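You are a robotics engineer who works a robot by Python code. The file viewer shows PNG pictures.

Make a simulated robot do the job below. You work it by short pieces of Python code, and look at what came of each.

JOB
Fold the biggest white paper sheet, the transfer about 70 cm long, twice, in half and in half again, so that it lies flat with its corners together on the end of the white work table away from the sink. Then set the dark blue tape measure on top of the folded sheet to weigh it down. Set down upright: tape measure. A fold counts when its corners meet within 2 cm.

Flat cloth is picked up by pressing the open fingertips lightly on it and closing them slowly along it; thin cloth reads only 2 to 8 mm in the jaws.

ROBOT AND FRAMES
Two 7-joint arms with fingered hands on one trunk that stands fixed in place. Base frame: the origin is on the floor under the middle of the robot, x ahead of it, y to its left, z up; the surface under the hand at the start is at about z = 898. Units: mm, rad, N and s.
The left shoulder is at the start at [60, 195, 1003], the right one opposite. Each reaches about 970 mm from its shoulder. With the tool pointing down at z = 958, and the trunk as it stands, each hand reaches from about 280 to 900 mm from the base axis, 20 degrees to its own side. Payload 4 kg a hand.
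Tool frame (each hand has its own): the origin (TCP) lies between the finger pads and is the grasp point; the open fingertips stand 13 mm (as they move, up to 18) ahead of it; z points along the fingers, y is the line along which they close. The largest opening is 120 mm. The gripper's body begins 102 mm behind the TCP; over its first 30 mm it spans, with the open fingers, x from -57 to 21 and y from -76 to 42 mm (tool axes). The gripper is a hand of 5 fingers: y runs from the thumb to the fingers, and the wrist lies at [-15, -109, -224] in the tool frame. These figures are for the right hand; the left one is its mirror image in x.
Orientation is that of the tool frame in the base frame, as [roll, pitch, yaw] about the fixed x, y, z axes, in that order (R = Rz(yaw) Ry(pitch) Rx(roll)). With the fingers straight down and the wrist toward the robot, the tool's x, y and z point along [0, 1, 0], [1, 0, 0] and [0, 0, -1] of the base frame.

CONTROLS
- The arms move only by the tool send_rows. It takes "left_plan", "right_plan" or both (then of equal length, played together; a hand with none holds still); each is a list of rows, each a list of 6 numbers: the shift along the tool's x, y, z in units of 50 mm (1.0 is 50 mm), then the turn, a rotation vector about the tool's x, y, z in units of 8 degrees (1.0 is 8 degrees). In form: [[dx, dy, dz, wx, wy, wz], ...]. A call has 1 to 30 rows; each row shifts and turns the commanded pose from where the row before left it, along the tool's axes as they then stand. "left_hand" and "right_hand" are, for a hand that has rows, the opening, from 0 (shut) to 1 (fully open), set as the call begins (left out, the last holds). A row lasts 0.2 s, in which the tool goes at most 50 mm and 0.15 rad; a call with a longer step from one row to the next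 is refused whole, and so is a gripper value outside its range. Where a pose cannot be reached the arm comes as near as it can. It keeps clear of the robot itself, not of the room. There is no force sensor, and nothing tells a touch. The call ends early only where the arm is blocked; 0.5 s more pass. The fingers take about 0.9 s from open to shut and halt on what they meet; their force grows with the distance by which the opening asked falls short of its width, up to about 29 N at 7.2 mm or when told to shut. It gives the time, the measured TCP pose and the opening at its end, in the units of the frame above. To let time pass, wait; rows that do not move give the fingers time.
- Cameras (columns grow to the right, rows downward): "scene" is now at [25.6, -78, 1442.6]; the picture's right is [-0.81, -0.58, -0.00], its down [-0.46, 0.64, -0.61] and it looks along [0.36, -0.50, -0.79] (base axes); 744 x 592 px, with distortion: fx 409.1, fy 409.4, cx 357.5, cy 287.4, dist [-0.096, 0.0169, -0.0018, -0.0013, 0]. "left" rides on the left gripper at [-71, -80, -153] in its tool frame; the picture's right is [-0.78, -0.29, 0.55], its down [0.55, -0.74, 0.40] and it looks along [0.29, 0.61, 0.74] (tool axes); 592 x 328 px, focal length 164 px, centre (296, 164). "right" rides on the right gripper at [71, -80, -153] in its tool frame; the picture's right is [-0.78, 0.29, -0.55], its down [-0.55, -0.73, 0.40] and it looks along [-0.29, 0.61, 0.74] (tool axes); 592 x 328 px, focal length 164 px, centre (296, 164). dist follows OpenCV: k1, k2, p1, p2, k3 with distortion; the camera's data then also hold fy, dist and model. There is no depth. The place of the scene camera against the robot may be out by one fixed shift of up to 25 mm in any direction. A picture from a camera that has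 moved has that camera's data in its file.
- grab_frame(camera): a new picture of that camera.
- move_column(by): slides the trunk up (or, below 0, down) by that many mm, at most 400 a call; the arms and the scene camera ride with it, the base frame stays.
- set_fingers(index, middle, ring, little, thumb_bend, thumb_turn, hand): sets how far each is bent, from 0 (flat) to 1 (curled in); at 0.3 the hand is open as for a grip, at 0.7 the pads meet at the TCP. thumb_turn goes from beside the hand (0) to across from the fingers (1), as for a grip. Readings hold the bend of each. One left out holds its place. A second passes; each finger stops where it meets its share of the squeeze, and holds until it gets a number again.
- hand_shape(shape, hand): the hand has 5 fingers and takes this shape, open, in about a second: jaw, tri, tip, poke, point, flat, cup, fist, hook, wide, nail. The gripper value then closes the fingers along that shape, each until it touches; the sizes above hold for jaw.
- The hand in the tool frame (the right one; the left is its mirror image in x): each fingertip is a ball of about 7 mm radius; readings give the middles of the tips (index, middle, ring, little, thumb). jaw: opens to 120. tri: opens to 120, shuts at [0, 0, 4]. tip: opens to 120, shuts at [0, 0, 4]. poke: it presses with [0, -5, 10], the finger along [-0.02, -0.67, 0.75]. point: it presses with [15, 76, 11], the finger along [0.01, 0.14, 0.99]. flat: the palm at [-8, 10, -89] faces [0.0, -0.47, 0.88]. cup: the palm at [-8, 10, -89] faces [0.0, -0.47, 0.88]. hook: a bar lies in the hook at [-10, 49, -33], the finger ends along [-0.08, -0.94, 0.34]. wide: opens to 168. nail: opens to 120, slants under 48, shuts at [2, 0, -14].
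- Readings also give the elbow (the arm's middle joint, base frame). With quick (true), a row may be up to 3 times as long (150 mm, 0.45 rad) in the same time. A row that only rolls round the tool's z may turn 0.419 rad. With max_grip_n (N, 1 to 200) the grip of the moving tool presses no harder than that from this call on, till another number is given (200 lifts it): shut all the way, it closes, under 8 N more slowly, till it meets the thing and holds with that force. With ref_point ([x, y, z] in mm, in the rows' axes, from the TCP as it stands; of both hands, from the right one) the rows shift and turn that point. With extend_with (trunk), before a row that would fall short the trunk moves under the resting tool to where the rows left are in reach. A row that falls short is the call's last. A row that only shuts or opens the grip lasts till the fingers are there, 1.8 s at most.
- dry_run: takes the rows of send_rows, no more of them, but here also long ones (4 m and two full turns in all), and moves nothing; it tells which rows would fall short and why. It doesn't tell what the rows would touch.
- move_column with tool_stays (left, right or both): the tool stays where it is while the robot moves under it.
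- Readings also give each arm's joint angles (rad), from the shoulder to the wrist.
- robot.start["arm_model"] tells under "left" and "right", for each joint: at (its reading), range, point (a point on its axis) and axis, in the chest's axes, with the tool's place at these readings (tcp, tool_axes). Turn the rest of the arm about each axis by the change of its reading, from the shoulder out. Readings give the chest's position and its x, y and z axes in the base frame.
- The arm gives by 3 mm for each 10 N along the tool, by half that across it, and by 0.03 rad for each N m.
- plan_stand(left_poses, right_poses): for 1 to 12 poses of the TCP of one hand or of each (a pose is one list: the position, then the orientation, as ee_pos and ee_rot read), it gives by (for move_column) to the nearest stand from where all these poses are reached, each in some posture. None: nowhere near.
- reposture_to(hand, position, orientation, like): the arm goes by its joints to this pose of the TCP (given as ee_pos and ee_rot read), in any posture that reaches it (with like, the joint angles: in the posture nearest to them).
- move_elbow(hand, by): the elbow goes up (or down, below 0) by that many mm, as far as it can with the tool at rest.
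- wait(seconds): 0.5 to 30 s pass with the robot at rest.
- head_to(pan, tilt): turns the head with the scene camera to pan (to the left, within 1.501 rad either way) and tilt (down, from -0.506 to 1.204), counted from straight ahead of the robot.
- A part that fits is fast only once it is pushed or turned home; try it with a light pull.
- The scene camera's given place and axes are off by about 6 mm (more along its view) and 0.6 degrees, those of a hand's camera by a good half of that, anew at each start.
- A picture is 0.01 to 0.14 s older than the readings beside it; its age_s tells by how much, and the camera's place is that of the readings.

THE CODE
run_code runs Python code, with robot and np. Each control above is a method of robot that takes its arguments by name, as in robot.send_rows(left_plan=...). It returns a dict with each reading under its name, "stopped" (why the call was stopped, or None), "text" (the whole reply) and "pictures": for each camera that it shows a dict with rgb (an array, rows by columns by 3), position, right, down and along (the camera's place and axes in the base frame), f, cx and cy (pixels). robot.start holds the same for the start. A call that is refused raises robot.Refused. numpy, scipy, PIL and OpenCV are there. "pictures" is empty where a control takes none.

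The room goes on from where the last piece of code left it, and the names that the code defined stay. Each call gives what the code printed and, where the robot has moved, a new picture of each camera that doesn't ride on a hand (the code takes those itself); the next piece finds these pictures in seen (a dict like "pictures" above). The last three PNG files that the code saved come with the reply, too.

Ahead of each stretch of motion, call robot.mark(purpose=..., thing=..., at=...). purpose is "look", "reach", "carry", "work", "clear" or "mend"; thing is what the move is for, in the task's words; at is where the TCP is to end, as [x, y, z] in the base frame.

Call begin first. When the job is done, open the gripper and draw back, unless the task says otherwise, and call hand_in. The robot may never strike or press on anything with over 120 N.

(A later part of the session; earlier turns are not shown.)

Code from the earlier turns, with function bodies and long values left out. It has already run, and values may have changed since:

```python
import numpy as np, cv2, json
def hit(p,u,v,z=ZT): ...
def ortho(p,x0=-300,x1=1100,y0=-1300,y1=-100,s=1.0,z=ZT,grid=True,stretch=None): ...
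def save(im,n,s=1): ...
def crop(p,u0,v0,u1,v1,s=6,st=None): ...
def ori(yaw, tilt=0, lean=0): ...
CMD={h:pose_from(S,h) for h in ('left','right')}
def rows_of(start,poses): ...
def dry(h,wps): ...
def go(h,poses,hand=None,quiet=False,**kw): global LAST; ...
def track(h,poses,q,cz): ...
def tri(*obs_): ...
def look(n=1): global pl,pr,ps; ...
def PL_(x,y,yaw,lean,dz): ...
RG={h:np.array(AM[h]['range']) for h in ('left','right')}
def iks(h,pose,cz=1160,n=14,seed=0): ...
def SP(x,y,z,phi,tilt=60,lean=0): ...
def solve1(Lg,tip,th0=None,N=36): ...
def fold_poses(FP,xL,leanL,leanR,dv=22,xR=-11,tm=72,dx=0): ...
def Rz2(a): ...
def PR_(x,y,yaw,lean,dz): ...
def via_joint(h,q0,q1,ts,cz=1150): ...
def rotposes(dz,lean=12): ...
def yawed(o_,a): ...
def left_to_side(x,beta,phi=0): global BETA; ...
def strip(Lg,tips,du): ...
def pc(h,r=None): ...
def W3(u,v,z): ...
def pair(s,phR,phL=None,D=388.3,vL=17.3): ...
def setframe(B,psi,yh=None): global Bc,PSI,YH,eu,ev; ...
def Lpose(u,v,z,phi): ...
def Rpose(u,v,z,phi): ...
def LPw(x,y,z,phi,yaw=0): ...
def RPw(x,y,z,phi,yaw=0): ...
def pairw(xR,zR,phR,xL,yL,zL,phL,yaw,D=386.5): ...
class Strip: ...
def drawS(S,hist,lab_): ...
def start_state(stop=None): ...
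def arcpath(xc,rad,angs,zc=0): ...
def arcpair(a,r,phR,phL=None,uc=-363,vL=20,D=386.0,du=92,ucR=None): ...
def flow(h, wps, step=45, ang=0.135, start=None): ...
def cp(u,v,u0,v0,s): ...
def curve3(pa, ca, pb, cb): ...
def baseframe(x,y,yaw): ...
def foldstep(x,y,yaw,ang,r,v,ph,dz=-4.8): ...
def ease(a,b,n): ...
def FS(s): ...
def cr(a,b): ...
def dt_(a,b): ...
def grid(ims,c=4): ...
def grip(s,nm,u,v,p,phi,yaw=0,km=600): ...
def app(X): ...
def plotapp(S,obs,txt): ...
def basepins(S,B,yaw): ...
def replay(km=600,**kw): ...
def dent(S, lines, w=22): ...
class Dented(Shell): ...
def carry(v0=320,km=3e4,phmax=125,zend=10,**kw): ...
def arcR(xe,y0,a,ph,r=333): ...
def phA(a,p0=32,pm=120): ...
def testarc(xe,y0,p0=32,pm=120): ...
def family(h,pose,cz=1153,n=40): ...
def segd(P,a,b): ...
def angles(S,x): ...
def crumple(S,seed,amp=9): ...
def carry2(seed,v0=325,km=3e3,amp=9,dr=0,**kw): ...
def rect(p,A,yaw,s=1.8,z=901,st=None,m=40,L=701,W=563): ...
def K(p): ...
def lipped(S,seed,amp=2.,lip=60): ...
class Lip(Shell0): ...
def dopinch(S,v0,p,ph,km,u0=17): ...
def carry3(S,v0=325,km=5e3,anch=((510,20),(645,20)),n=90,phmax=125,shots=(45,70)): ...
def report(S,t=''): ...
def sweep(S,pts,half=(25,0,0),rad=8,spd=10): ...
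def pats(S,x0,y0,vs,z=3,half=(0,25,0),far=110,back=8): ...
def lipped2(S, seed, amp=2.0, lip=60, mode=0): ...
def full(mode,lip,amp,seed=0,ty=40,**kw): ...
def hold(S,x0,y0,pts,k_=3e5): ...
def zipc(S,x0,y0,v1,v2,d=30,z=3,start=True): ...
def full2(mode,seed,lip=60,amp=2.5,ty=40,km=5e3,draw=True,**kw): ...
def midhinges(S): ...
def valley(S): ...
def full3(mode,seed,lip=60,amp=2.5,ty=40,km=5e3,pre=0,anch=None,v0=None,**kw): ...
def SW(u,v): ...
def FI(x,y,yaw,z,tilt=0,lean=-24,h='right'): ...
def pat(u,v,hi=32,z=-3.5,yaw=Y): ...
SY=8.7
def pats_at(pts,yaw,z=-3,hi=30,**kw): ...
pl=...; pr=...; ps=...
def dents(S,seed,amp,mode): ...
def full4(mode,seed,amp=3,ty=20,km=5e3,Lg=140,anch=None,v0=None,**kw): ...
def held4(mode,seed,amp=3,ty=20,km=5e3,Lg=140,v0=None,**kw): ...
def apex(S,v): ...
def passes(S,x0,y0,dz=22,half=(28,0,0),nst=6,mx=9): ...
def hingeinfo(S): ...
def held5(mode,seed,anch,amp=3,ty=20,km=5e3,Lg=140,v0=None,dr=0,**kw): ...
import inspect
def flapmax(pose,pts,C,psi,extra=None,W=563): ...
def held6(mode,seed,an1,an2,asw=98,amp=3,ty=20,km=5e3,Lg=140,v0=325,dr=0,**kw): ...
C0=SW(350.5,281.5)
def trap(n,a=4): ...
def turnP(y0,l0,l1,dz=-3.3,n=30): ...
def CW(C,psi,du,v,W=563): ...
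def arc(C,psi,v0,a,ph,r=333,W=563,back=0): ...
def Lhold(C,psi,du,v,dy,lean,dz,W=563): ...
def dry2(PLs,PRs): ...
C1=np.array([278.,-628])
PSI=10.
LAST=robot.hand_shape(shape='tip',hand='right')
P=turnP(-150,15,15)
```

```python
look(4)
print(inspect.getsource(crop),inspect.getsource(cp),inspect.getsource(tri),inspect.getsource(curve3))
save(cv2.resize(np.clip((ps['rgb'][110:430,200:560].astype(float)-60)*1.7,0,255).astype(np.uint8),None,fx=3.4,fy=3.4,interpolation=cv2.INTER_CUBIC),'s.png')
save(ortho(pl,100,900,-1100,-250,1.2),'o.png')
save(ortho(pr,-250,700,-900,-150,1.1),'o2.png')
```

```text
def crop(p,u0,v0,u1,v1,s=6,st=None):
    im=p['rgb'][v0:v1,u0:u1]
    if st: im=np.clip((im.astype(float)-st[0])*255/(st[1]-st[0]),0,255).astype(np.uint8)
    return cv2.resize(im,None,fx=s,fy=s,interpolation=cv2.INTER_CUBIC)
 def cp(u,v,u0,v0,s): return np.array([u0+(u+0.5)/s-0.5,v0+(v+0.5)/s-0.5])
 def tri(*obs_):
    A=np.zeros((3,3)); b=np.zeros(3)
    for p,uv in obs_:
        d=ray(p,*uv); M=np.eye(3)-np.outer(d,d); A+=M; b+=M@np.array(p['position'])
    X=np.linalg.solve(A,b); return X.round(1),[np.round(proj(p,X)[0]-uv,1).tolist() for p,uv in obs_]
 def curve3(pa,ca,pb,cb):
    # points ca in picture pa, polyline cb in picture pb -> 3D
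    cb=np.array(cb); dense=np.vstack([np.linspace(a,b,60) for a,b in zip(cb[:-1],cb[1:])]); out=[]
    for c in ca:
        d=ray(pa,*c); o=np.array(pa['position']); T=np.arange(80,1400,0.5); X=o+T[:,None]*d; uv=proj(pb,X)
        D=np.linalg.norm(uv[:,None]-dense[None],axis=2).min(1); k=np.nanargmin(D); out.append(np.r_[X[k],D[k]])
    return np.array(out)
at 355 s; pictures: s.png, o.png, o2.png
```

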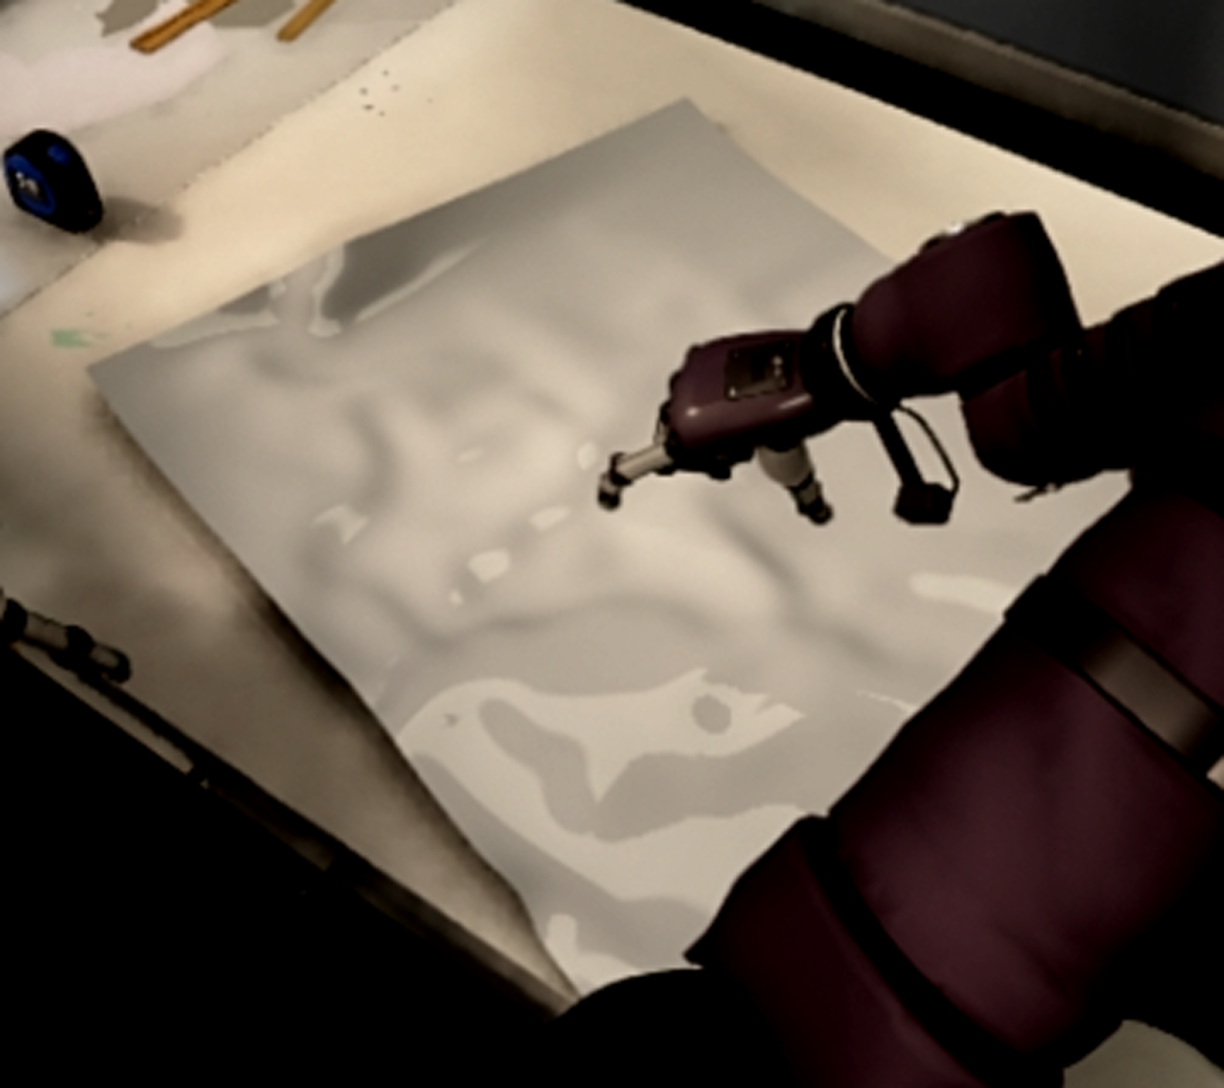

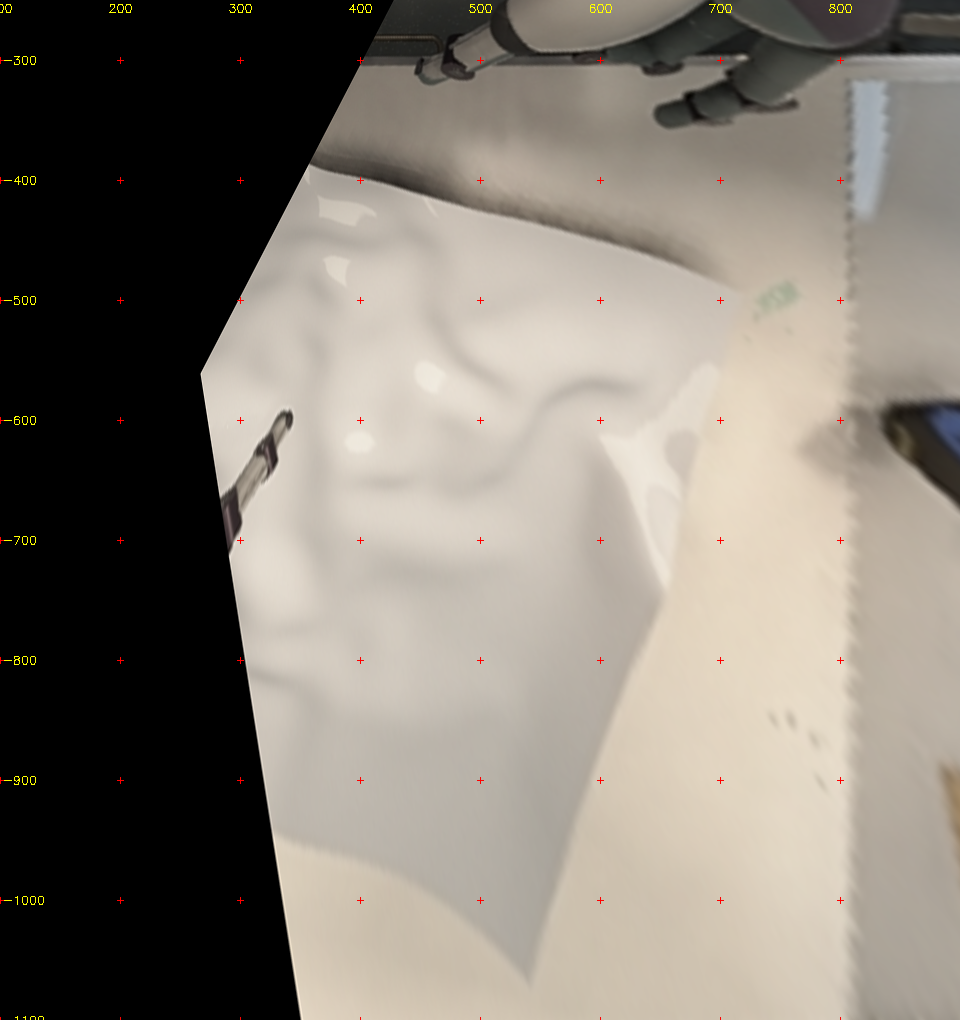

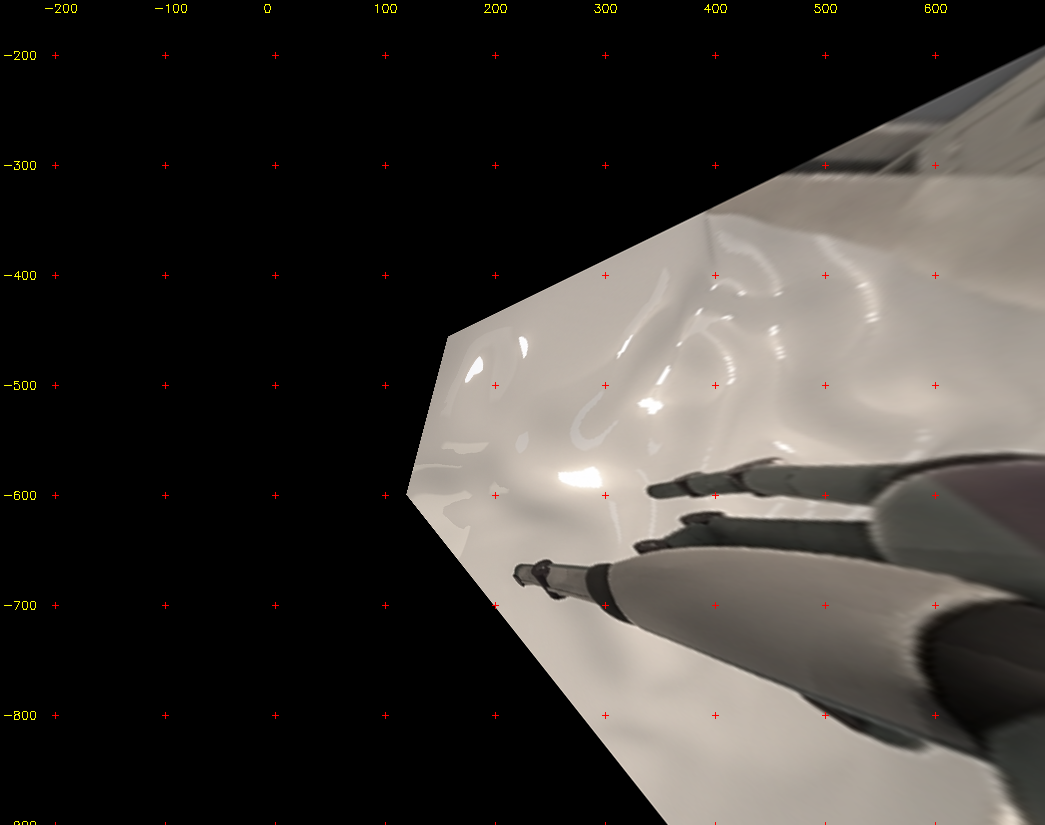

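```python
save(np.hstack([crop(pl,310,110,360,150,10),crop(pl,485,105,535,145,10)]),'c.png')
b=tri((ps,cp(87,369,200,110,3.4)),(pl,(329.7,127.8))); c=tri((ps,cp(688,98,200,110,3.4)),(pl,(506,122))); print(b,c)
ed=[(87,369),(180,480),(280,610),(355,690),(400,750),(460,830),(520,895),(580,995)]
print([hit(ps,*cp(*e,200,110,3.4)).round() for e in ed])
lb=np.array([(561,218),(575,258),(610,320),(635,362),(660,410),(690,470),(735,555)])/1.7
print(curve3(ps,[cp(*e,200,110,3.4) for e in ed[:4]],pl,lb).round(1))
Cn=np.array([279.,-628])
for dyaw,l1 in ((27,15),(27,25),(30,30)):
    dry('right',[PR_(*Cn,31.3+dyaw*f,15+(l1-15)*f,-3.3) for f in (0.33,0.66,1)])
```

```text
(array([ 670.4, -459.4,  936.1]), [[0.3, 0.2], [-0.2, -0.4]]) (array([ 523. , -991.7,  922.5]), [[0.2, 0.3], [0.0, -0.4]])
[array([ 709., -482.,  898.]), array([ 579., -445.,  898.]), array([ 453., -403.,  898.]), array([ 377., -385.,  898.]), array([ 330., -369.,  898.]), array([ 271., -348.,  898.]), array([ 221., -336.,  898.]), array([ 163., -309.,  898.])]
[[ 671.  -459.2  936.6    1.3]
 [ 565.9 -435.8  914.6    0.2]
 [ 432.  -387.1  931.7    0.2]
 [ 366.4 -375.4  919.8    0.1]]
every row is in reach
right fingertips at the last pose, as now bent (base frame): [[315.0, -571.0, 902.0], [269.0, -631.0, 962.0], [278.0, -641.0, 975.0], [286.0, -647.0, 986.0], [244.0, -686.0, 903.0]]
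every row is in reach
right fingertips at the last pose, as now bent (base frame): [[315.0, -571.0, 902.0], [261.0, -626.0, 960.0], [267.0, -634.0, 975.0], [274.0, -639.0, 988.0], [243.0, -685.0, 903.0]]
every row is in reach
right fingertips at the last pose, as now bent (base frame): [[312.0, -569.0, 902.0], [256.0, -624.0, 958.0], [262.0, -631.0, 974.0], [268.0, -636.0, 988.0], [246.0, -687.0, 903.0]]
at 355 s; pictures: scene, c.png
```

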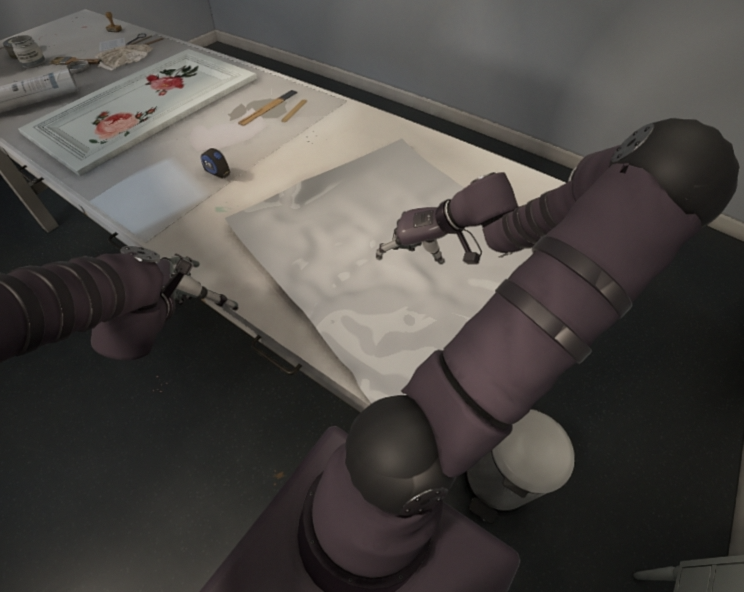

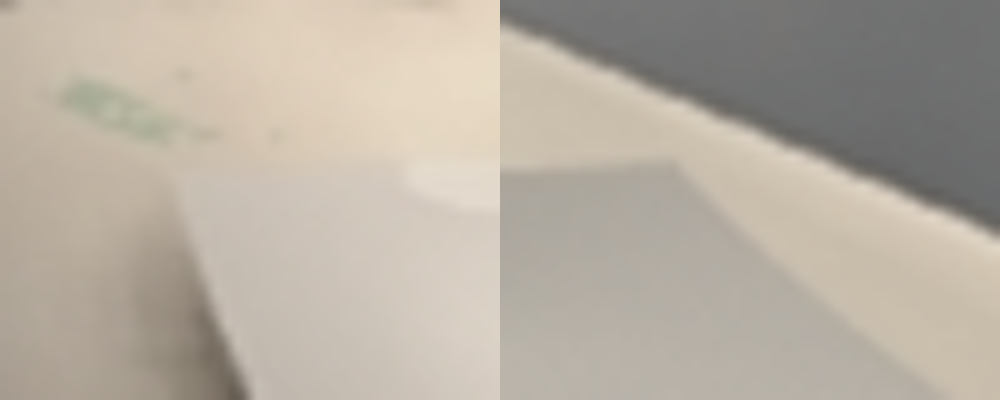

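```python
robot.mark(purpose='work',thing='white paper sheet',at=[286.,-624.,905.])
P=[PR_(*(C1+np.array([7,5])*f),31.3+27*f,15+5*f,-3.8) for f in trap(8,3)]
r=go('right',P); look(3); save(ortho(ps,-300,1100,-1300,-100,0.8),'o.png')
```

```text
right t 356.8 pos [284.9, -622.5, 907.6] cmd [ 284.5 -622.3  905. ] rot err [0.03 0.28 0.25] w 112.7 stopped None
  bend [0.3, 0.93, 0.95, 0.96, 0.34, 0.97] q [-1.061, -0.559, -2.337, 1.85, -2.868, -0.885, 0.372] elbow [-16.8, -475.2, 1351.9] chest z 1152.4
  tips [[(322.3), (-566.6), (904.0)], [(271.6), (-624.4), (963.3)], [(278.4), (-633.3), (977.6)], [(286.3), (-638.7), (990.0)], [(250.3), (-678.8), (904.1)]]
at 357 s; pictures: scene, h.png, o.png
```

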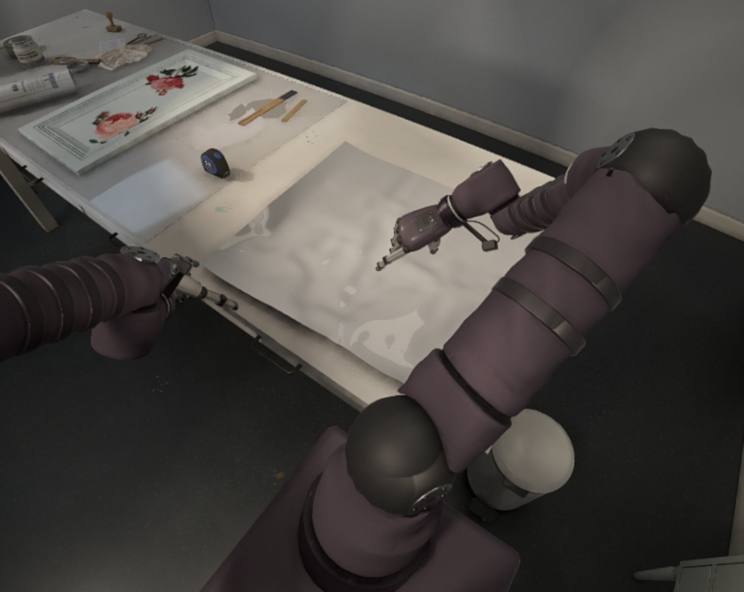

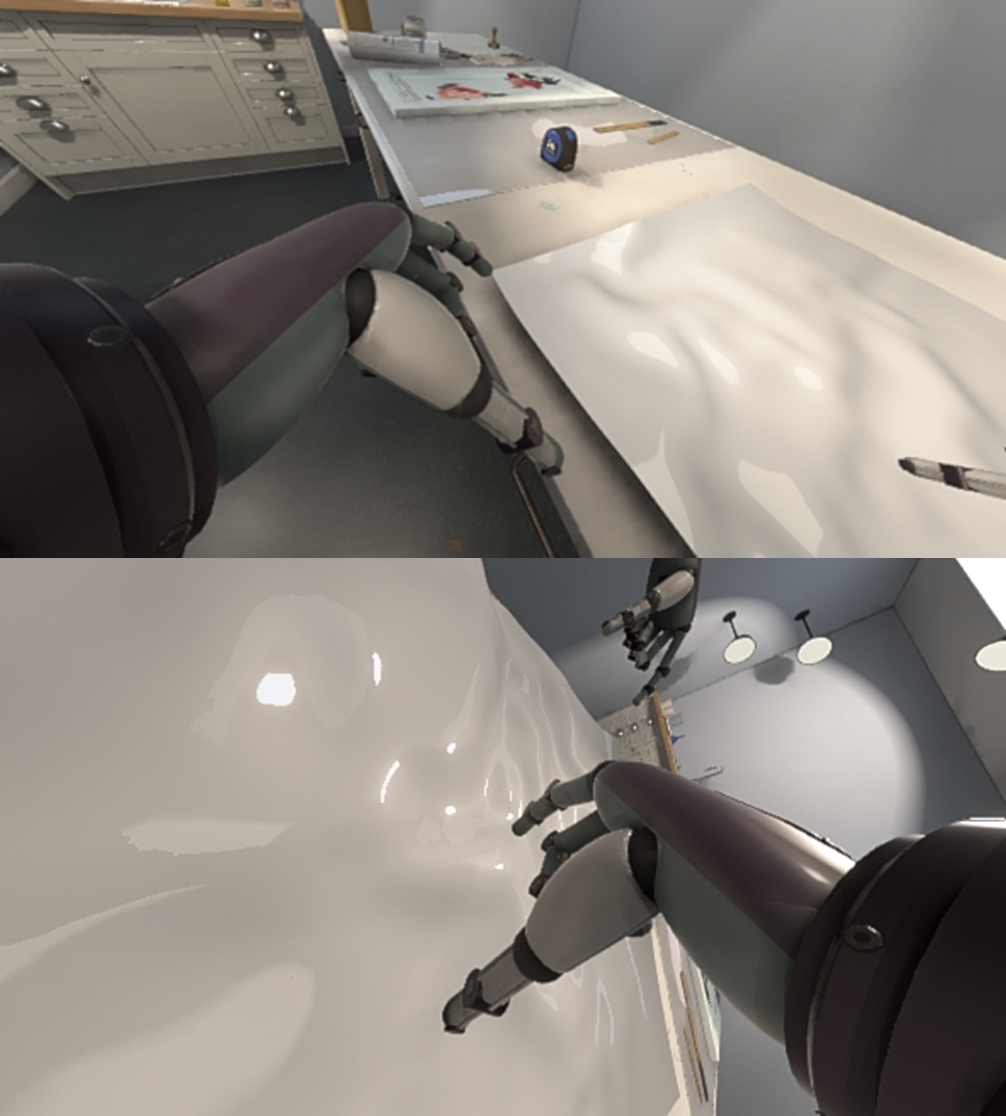

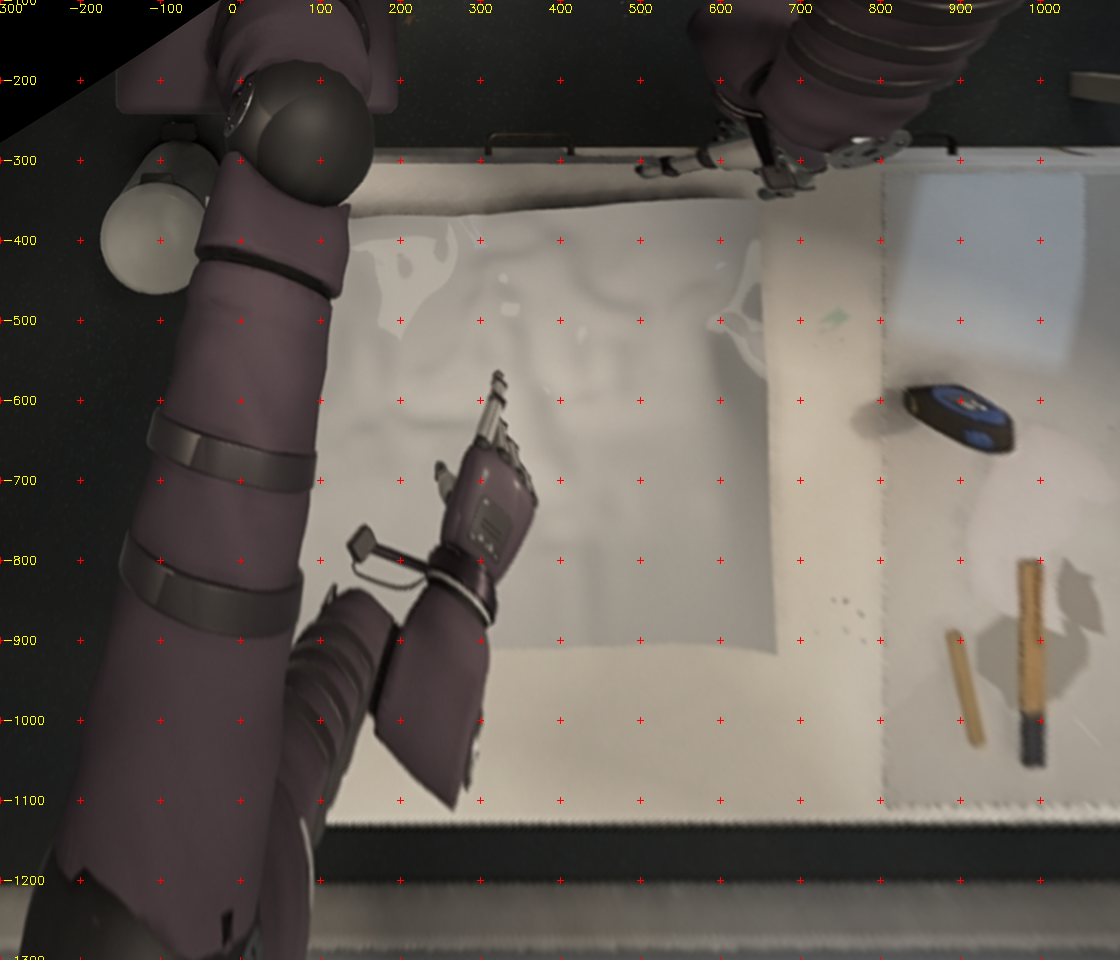

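```python
Cn=np.array([285.,-623])
for dyaw,l1 in ((10,20),(10,28),(12,32)):
    dry('right',[PR_(*(Cn+np.array([-14,2])*f),58.3+dyaw*f,20+(l1-20)*f,-3.6) for f in (0.33,0.66,1)])
    tr=track('right',[PR_(*(Cn+np.array([-14,2])*f),58.3+dyaw*f,20+(l1-20)*f,-3.6) for f in (0.33,0.66,1)],np.array(LAST['right_joint angles']),1152); print(tr[-1][0].round(2),tr[-1][1])
```

```text
every row is in reach
right fingertips at the last pose, as now bent (base frame): [[296.0, -558.0, 902.0], [257.0, -624.0, 961.0], [266.0, -631.0, 975.0], [274.0, -636.0, 987.0], [246.0, -682.0, 902.0]]
[-1.2  -0.54 -2.52  1.77 -2.86 -1.04  0.22] 3.3000126448000677
every row is in reach
right fingertips at the last pose, as now bent (base frame): [[296.0, -558.0, 902.0], [250.0, -621.0, 959.0], [257.0, -627.0, 974.0], [263.0, -631.0, 987.0], [246.0, -682.0, 902.0]]
[-1.05 -0.58 -2.39  1.85 -2.83 -0.97  0.06] 6.756719709262624e-12
every row is in reach
right fingertips at the last pose, as now bent (base frame): [[294.0, -557.0, 902.0], [246.0, -620.0, 957.0], [252.0, -626.0, 973.0], [258.0, -629.0, 987.0], [248.0, -682.0, 902.0]]
[-1.01 -0.6  -2.37  1.86 -2.81 -0.97 -0.03] 7.098375274092193e-12
at 357 s; pictures: scene
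```

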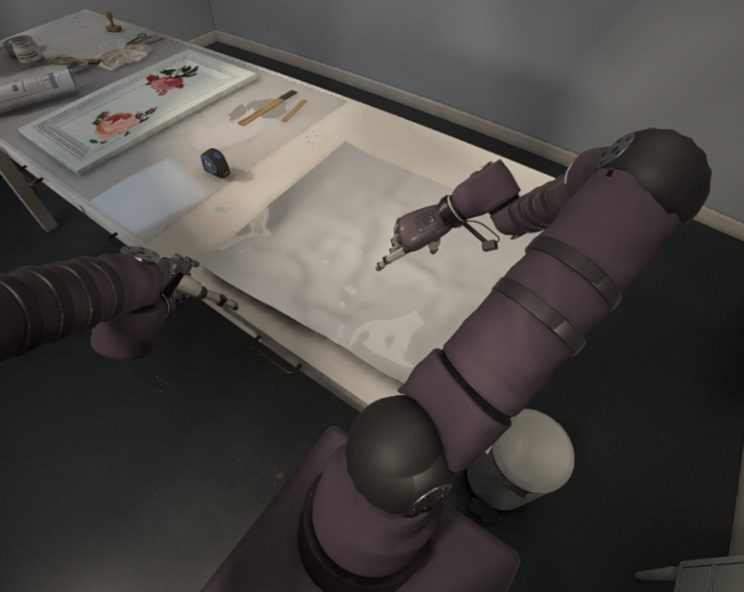

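```python
P=[PR_(*(Cn+np.array([-14,2])*f),58.3+10*f,20+8*f,-3.6) for f in trap(4,2)]
P+=[P[-1]]+[PR_(*(Cn+[-14,2]),68.3,28,z) for z in (8,35)]
Cg=np.array([278.,-627]); 
p3,o3=arc(Cg,8,325,0,32,back=75); 
P2=flow('right',[(np.array([90.,-680,1010]),ori(35,25,30)),(p3+[25,0,85],ori(12,50,30)),(p3+[0,0,30],o3)],start=P[-1])
r=dry('right',P[1::2]+P2[1::2]+[P2[-1]])
if r['every row is in reach']:
    robot.mark(purpose='work',thing='white paper sheet',at=[271.,-621.,905.])
    go('right',P,quiet=True)
    robot.mark(purpose='reach',thing='white paper sheet',at=[float(v) for v in P2[-1][0]])
    go('right',P2,hand=0.4); look(3); save(ortho(ps,-300,1100,-1300,-100,0.8),'o.png')
```

```text
every row is in reach
right fingertips at the last pose, as now bent (base frame): [[-83.0, -720.0, 990.0], [-174.0, -711.0, 959.0], [-188.0, -721.0, 965.0], [-198.0, -730.0, 971.0], [-156.0, -729.0, 879.0]]
at 357 s; pictures: scene
```

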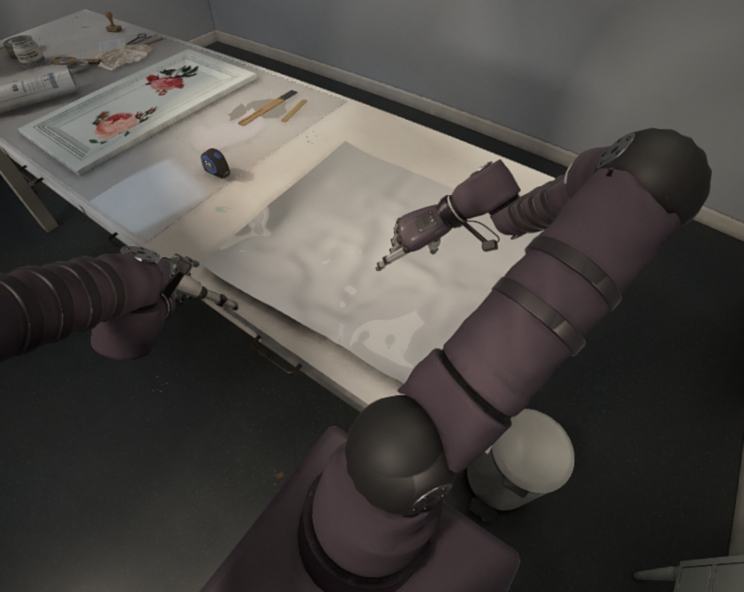

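```python
print(repr(r['every row is in reach']))
def okr(r): return 'every row is in reach' in r['text']
if okr(r):
    robot.mark(purpose='work',thing='white paper sheet',at=[271.,-621.,905.])
    go('right',P,quiet=True)
    robot.mark(purpose='reach',thing='white paper sheet',at=[float(v) for v in P2[-1][0]])
    go('right',P2,hand=0.4); look(3); save(ortho(ps,-300,1100,-1300,-100,0.8),'o.png')
```

```text
''
right t 362.2 pos [-123.0, -722.7, 934.3] cmd [-122.3 -724.8  935. ] rot err [0.26 0.01 0.14] w 49.2 stopped None
  bend [0.54, 0.93, 0.95, 0.96, 0.54, 1.0] q [-0.435, -1.297, -2.311, 1.185, -2.342, -1.693, 0.445] elbow [-241.2, -379.5, 1160.3] chest z 1152.8
  tips [[(-102.7), (-722.6), (958.5)], [(-174.1), (-709.6), (956.6)], [(-188.4), (-719.4), (962.0)], [(-197.8), (-729.3), (968.5)], [(-136.5), (-726.4), (906.9)]]
at 362 s; pictures: scene, h.png, o.png
```

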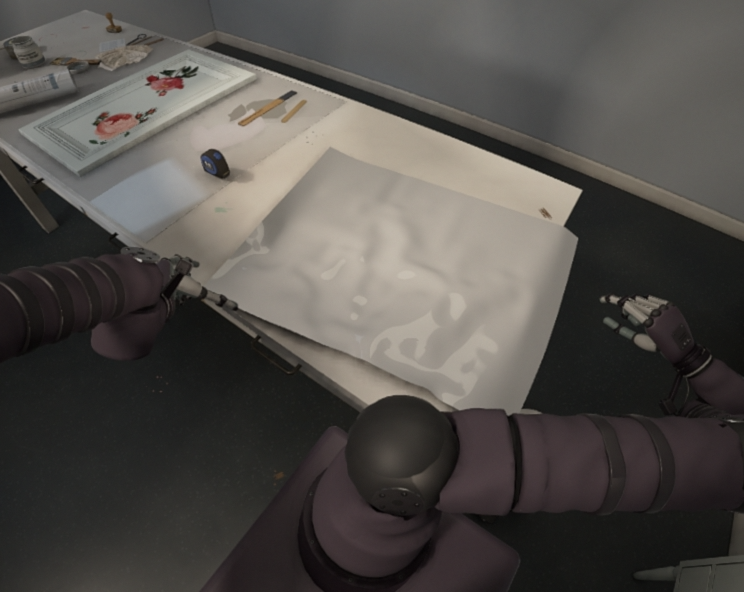

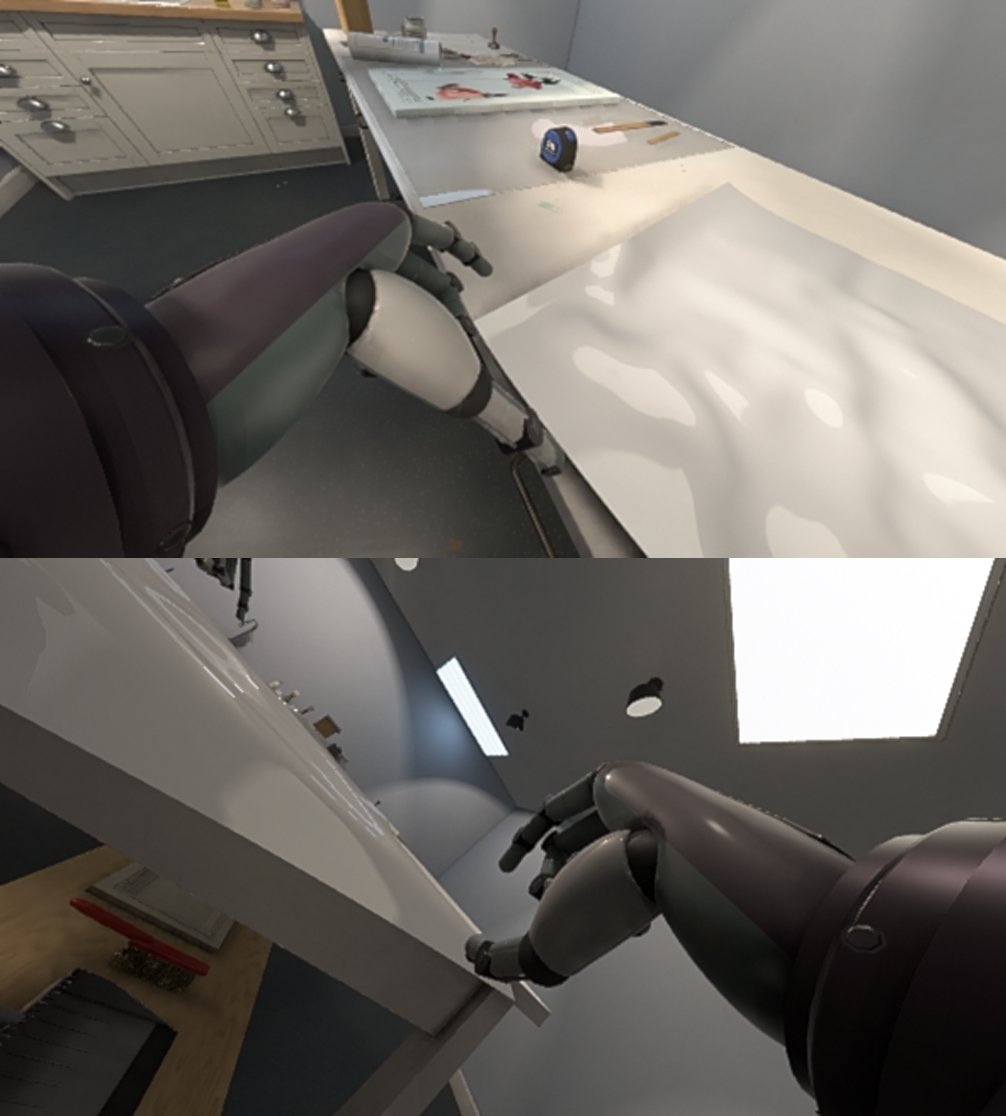

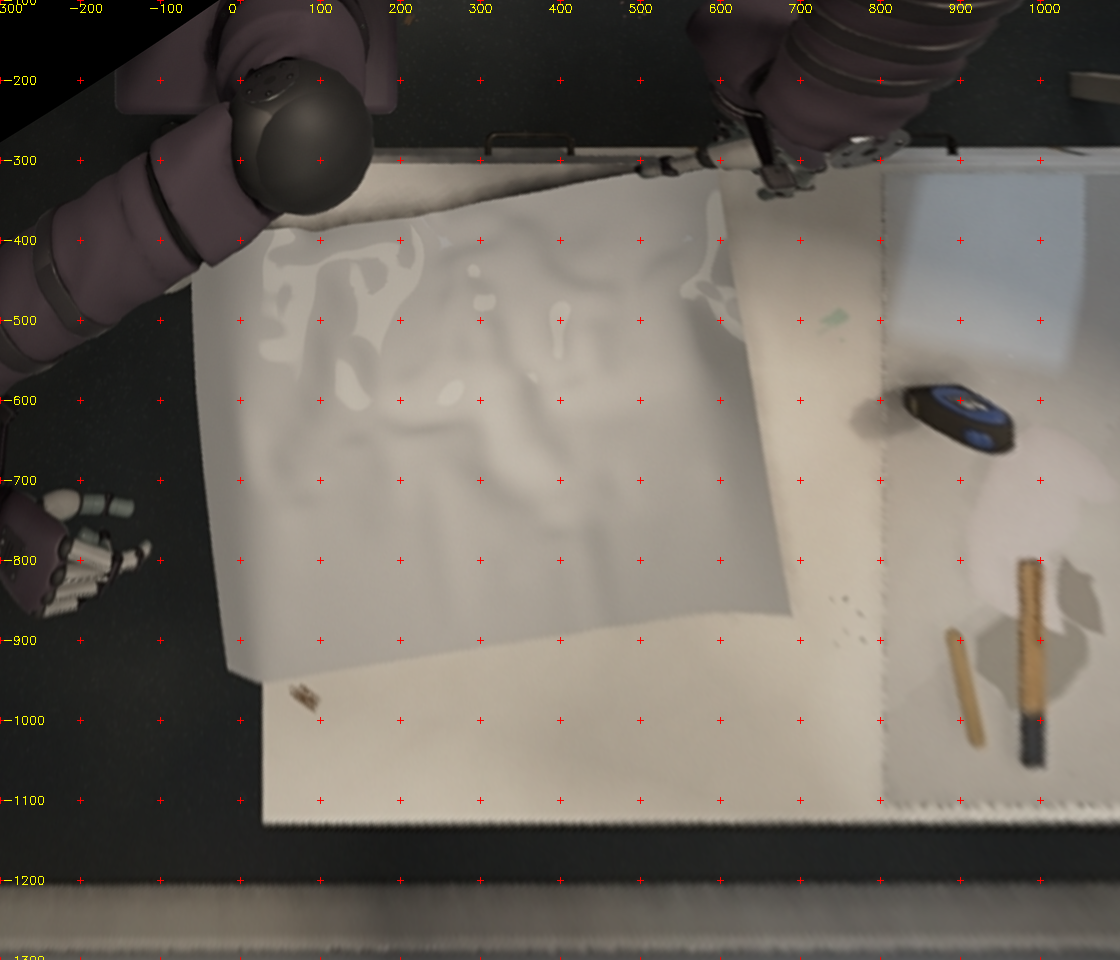

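```python
save(crop(pr,0,0,360,328,3.4,(20,160)),'c.png')
save(crop(ps,190,130,600,430,3,(40,200)),'s.png')
save(crop(pl,260,90,592,328,3.4),'l.png')
print(pr['position'],pl['position'],ps['position'])
```

```text
[-265.9029 -604.1886  917.2298] [ 439.5962 -238.6984 1139.2994] [  30.4653  -73.2805 1582.3278]
at 362 s; pictures: c.png, s.png, l.png
```

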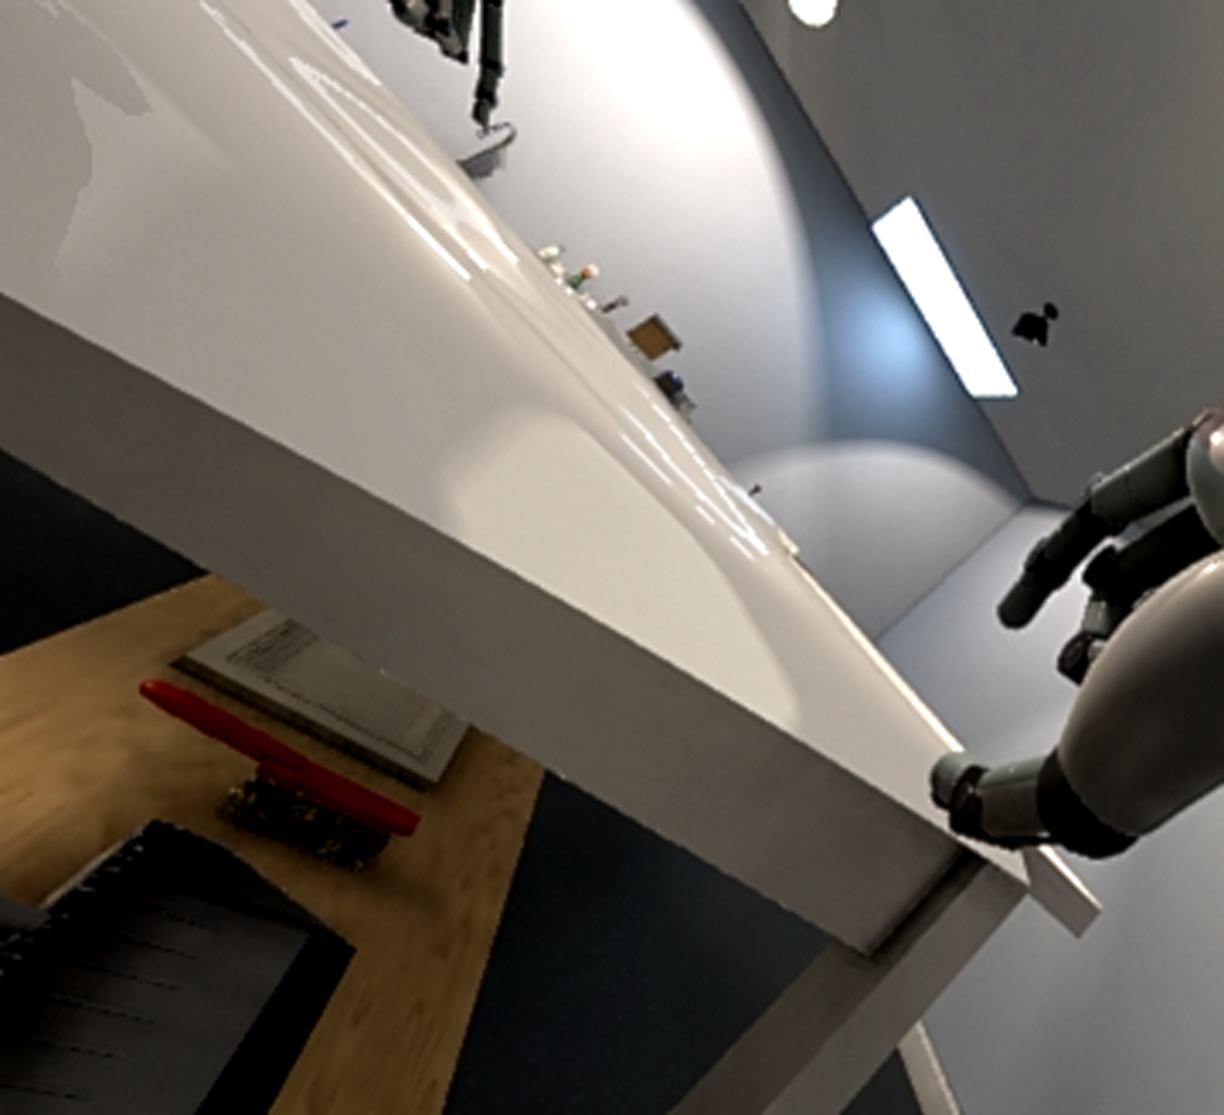

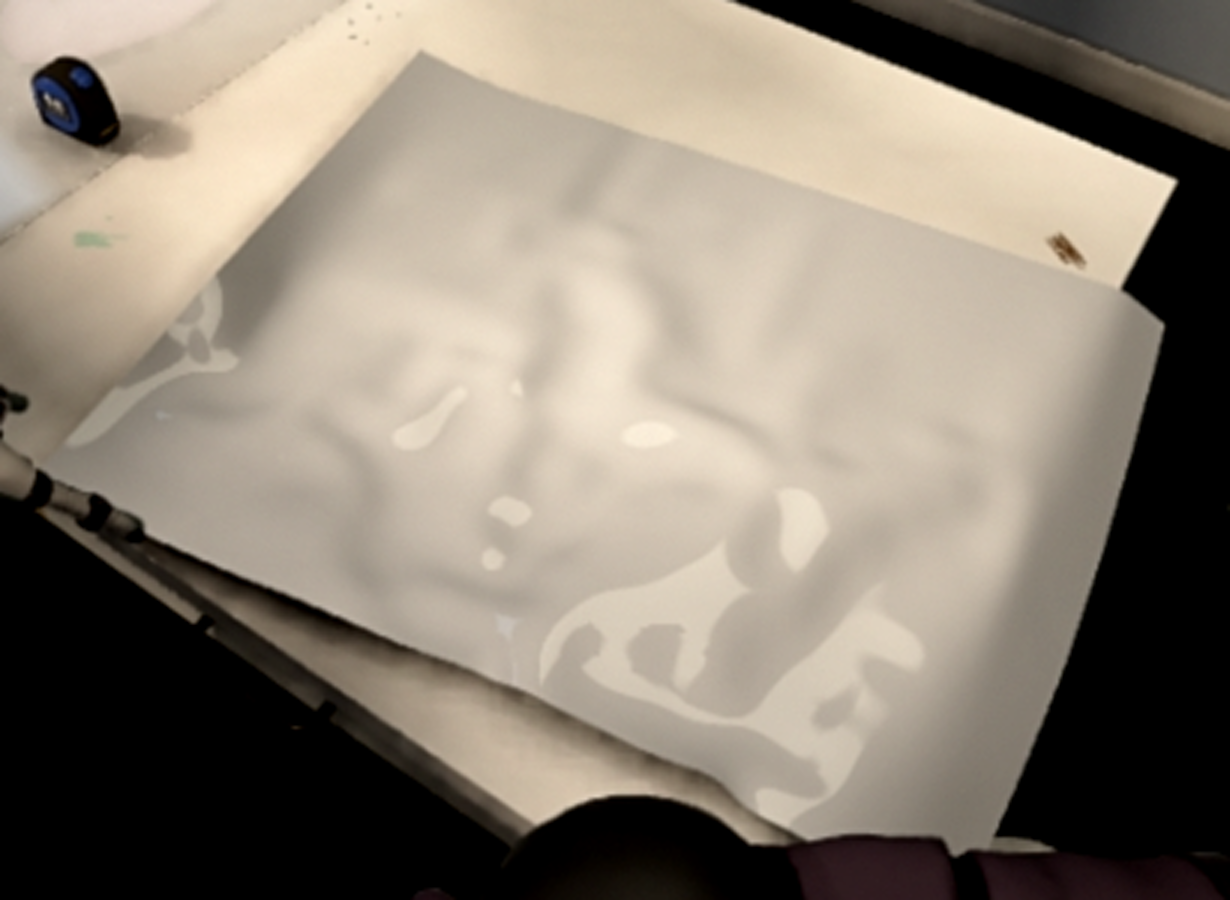

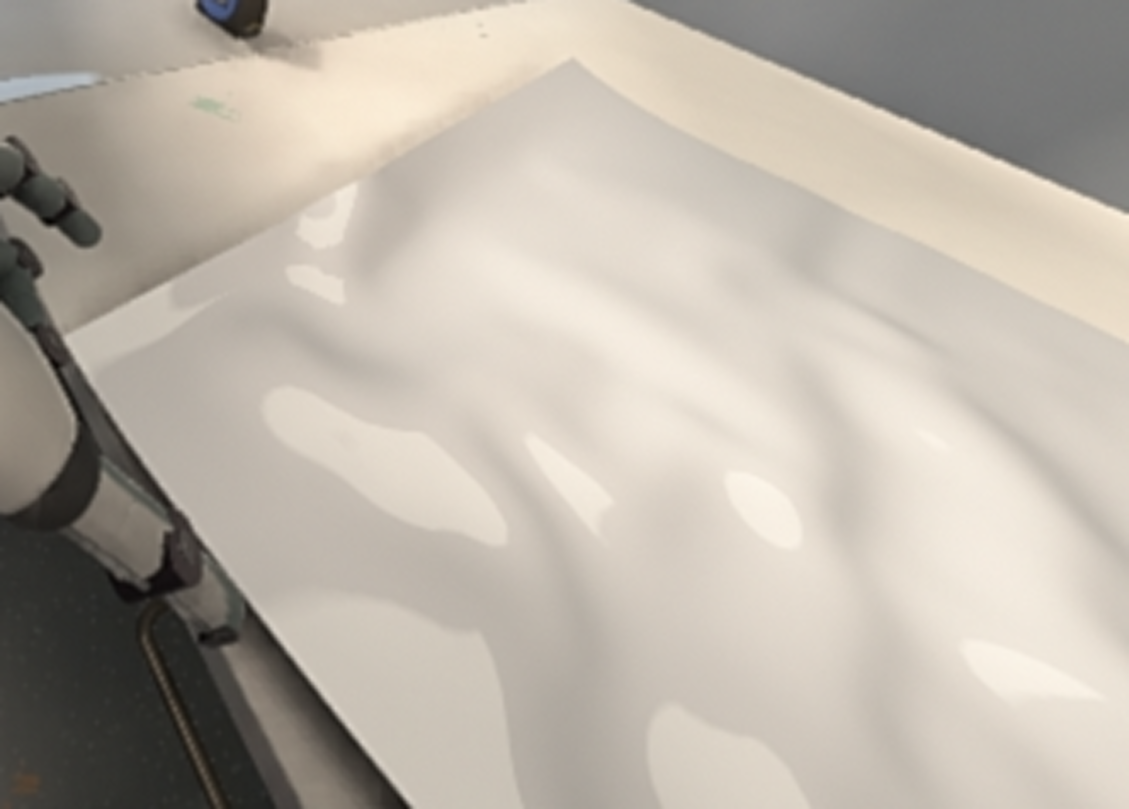

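```python
se=[cp(*e,190,130,3) for e in [(1165,325),(1143,410),(1120,495),(1095,575),(1068,655),(1035,740),(998,828)]]
re_=[cp(*e,0,0,3.4) for e in [(0,292),(200,403),(440,530),(600,620),(800,738),(930,822),(1028,885)]]
E=curve3(ps,se,pr,re_); print(E.round(1))
print('far-left corner',tri((ps,se[0]),(pr,re_[-1])))
print('far-right',tri((ps,cp(421,50,190,130,3)),(pl,cp(573,58,260,90,3.4))))
print('near-right',tri((ps,cp(47,462,190,130,3)),(pl,cp(63,337,260,90,3.4))))
for e in [(1122,290),(1000,252),(800,190),(650,138),(500,88)]: print('far edge',hit(ps,*cp(*e,190,130,3),z=900).round(1))
for e in [(150,538),(300,598),(420,650),(515,685),(620,740),(720,780),(800,835)]: print('near edge',hit(ps,*cp(*e,190,130,3),z=910).round(1))
print('table corner',hit(ps,*cp(1178,181,190,130,3)).round(1), tri((ps,cp(1178,181,190,130,3)),(pr,cp(1102,910,0,0,3.4))))
sr=[cp(*e,190,130,3) for e in [(360,120),(290,195),(218,272),(160,338),(110,395)]]
print(curve3(ps,sr,pl,[cp(*e,260,90,3.4) for e in [(573,58),(440,135),(360,180),(290,213),(170,280),(63,337)]]).round(1))
```

```text
[[ -17.9 -959.1  879.2    1.2]
 [ -31.6 -862.2  872.6    0.2]
 [ -43.6 -773.   868.2    0.1]
 [ -52.3 -697.1  862.6    0.5]
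 [ -59.8 -627.9  855.7    0.2]
 [ -65.4 -560.1  845.9    0.4]
 [ -69.7 -493.2  836.8  129.5]]
far-left corner (array([ -17.1, -958.5,  878.3]), [[-0.5, 0.2], [0.6, 0.1]])
far-right (array([ 671.6, -848.8,  916.4]), [[-0.1, -0.2], [0.1, 0.2]])
near-right (array([ 553.3, -293.6,  951.7]), [[-2.8, 1.1], [4.3, 0.1]])
far edge [  25.7 -950.8  900. ]
far edge [ 126.1 -931.1  900. ]
far edge [ 297.9 -899.   900. ]
far edge [ 439.  -881.9  900. ]
far edge [ 589.8 -862.5  900. ]
near edge [ 480.4 -311.3  910. ]
near edge [ 369.1 -335.3  910. ]
near edge [ 283.8 -350.7  910. ]
near edge [ 222.  -365.5  910. ]
near edge [ 150.2 -372.2  910. ]
near edge [  88.6 -384.7  910. ]
near edge [  34.1 -382.   910. ]
table corner [   27.  -1127.4   898. ] (array([   27.9, -1127. ,   897. ]), [[-0.5, 0.2], [0.5, 0.1]])
[[ 658.8 -743.7  905.     0.1]
 [ 628.5 -618.9  918.4    0. ]
 [ 602.8 -509.7  929.8    0.1]
 [ 609.  -447.   906.4    0.1]
 [ 596.7 -384.1  907.7    0. ]]
at 362 s; pictures: none, as the robot has not moved
```

```python
CC=np.array([281.5,-626.]); PSI=9.05
def pinchP(du,z,ph,v0=325): return RPw(*CW(CC,PSI,du,v0),z,ph,PSI)
for ph in (0,8,16,24):
    print('--',ph)
    Rr_=[pinchP(-375,-35,ph),pinchP(-322,-25,ph),pinchP(-330,0,ph)]+[arc(CC,PSI,325,a,min(120,ph+a*(122-ph)/100),r=330) for a in (10,20,40,60,80,100,100,100,120,140,160,177)]
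    H1=Lhold(CC,PSI,14,235,10,32,0); H2=PL_(*CW(CC,PSI,197,35),PSI,45,0)
    Ll_=[Lhold(CC,PSI,14,235,10,32,40)]+[H1]*8+[PL_(*CW(CC,PSI,150,80),PSI-45,35,50),H2]
    dry2(Ll_,Rr_)
    tr=track('right',flow('right',Rr_),np.array(LAST['right_joint angles']),1153); print(len(tr),[ (t[0].round(2).tolist(),t[2][3].round().tolist()) for t in tr[3:4]], 'min margin %.2f'%min(np.minimum(q-RG['right'][:,0],RG['right'][:,1]-q).min() for q,e,p in tr))
```

```text
-- 0
right hand would fall short: row 1, 2 (row 1: joint 2, 3, 6 at its end (1 is at the shoulder); short by 26.0 mm and 0.192 rad; another posture of the arm reaches the last pose; with extend_with the robot looks for a place from which the rows are in reach)
2 [] min margin 0.00
-- 8
left hand would fall short: row 10 (row 10: the arm would meet the other arm; short by 10.0 mm and 0.052 rad; another posture of the arm reaches the last pose; with extend_with the robot looks for a place from which the rows are in reach)
right hand would fall short: row 1 (row 1: joint 2, 3, 6 at its end (1 is at the shoulder); short by 16.0 mm and 0.07 rad; another posture of the arm reaches the last pose; with extend_with the robot looks for a place from which the rows are in reach)
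2 [] min margin 0.00
-- 16
every row is in reach
2 [] min margin 0.00
-- 24
right hand would fall short: row 12, 13, 14, 15 (row 12: joint 1, 5 at its end (1 is at the shoulder); short by 107.0 mm and 0.0 rad; another posture of the arm reaches the last pose; with extend_with the robot looks for a place from which the rows are in reach)
15 [([-0.46, -1.28, -2.29, 1.41, -2.29, -1.58, 0.34], [-236.0, -389.0, 1165.0])] min margin 0.00
at 362 s; pictures: scene
```

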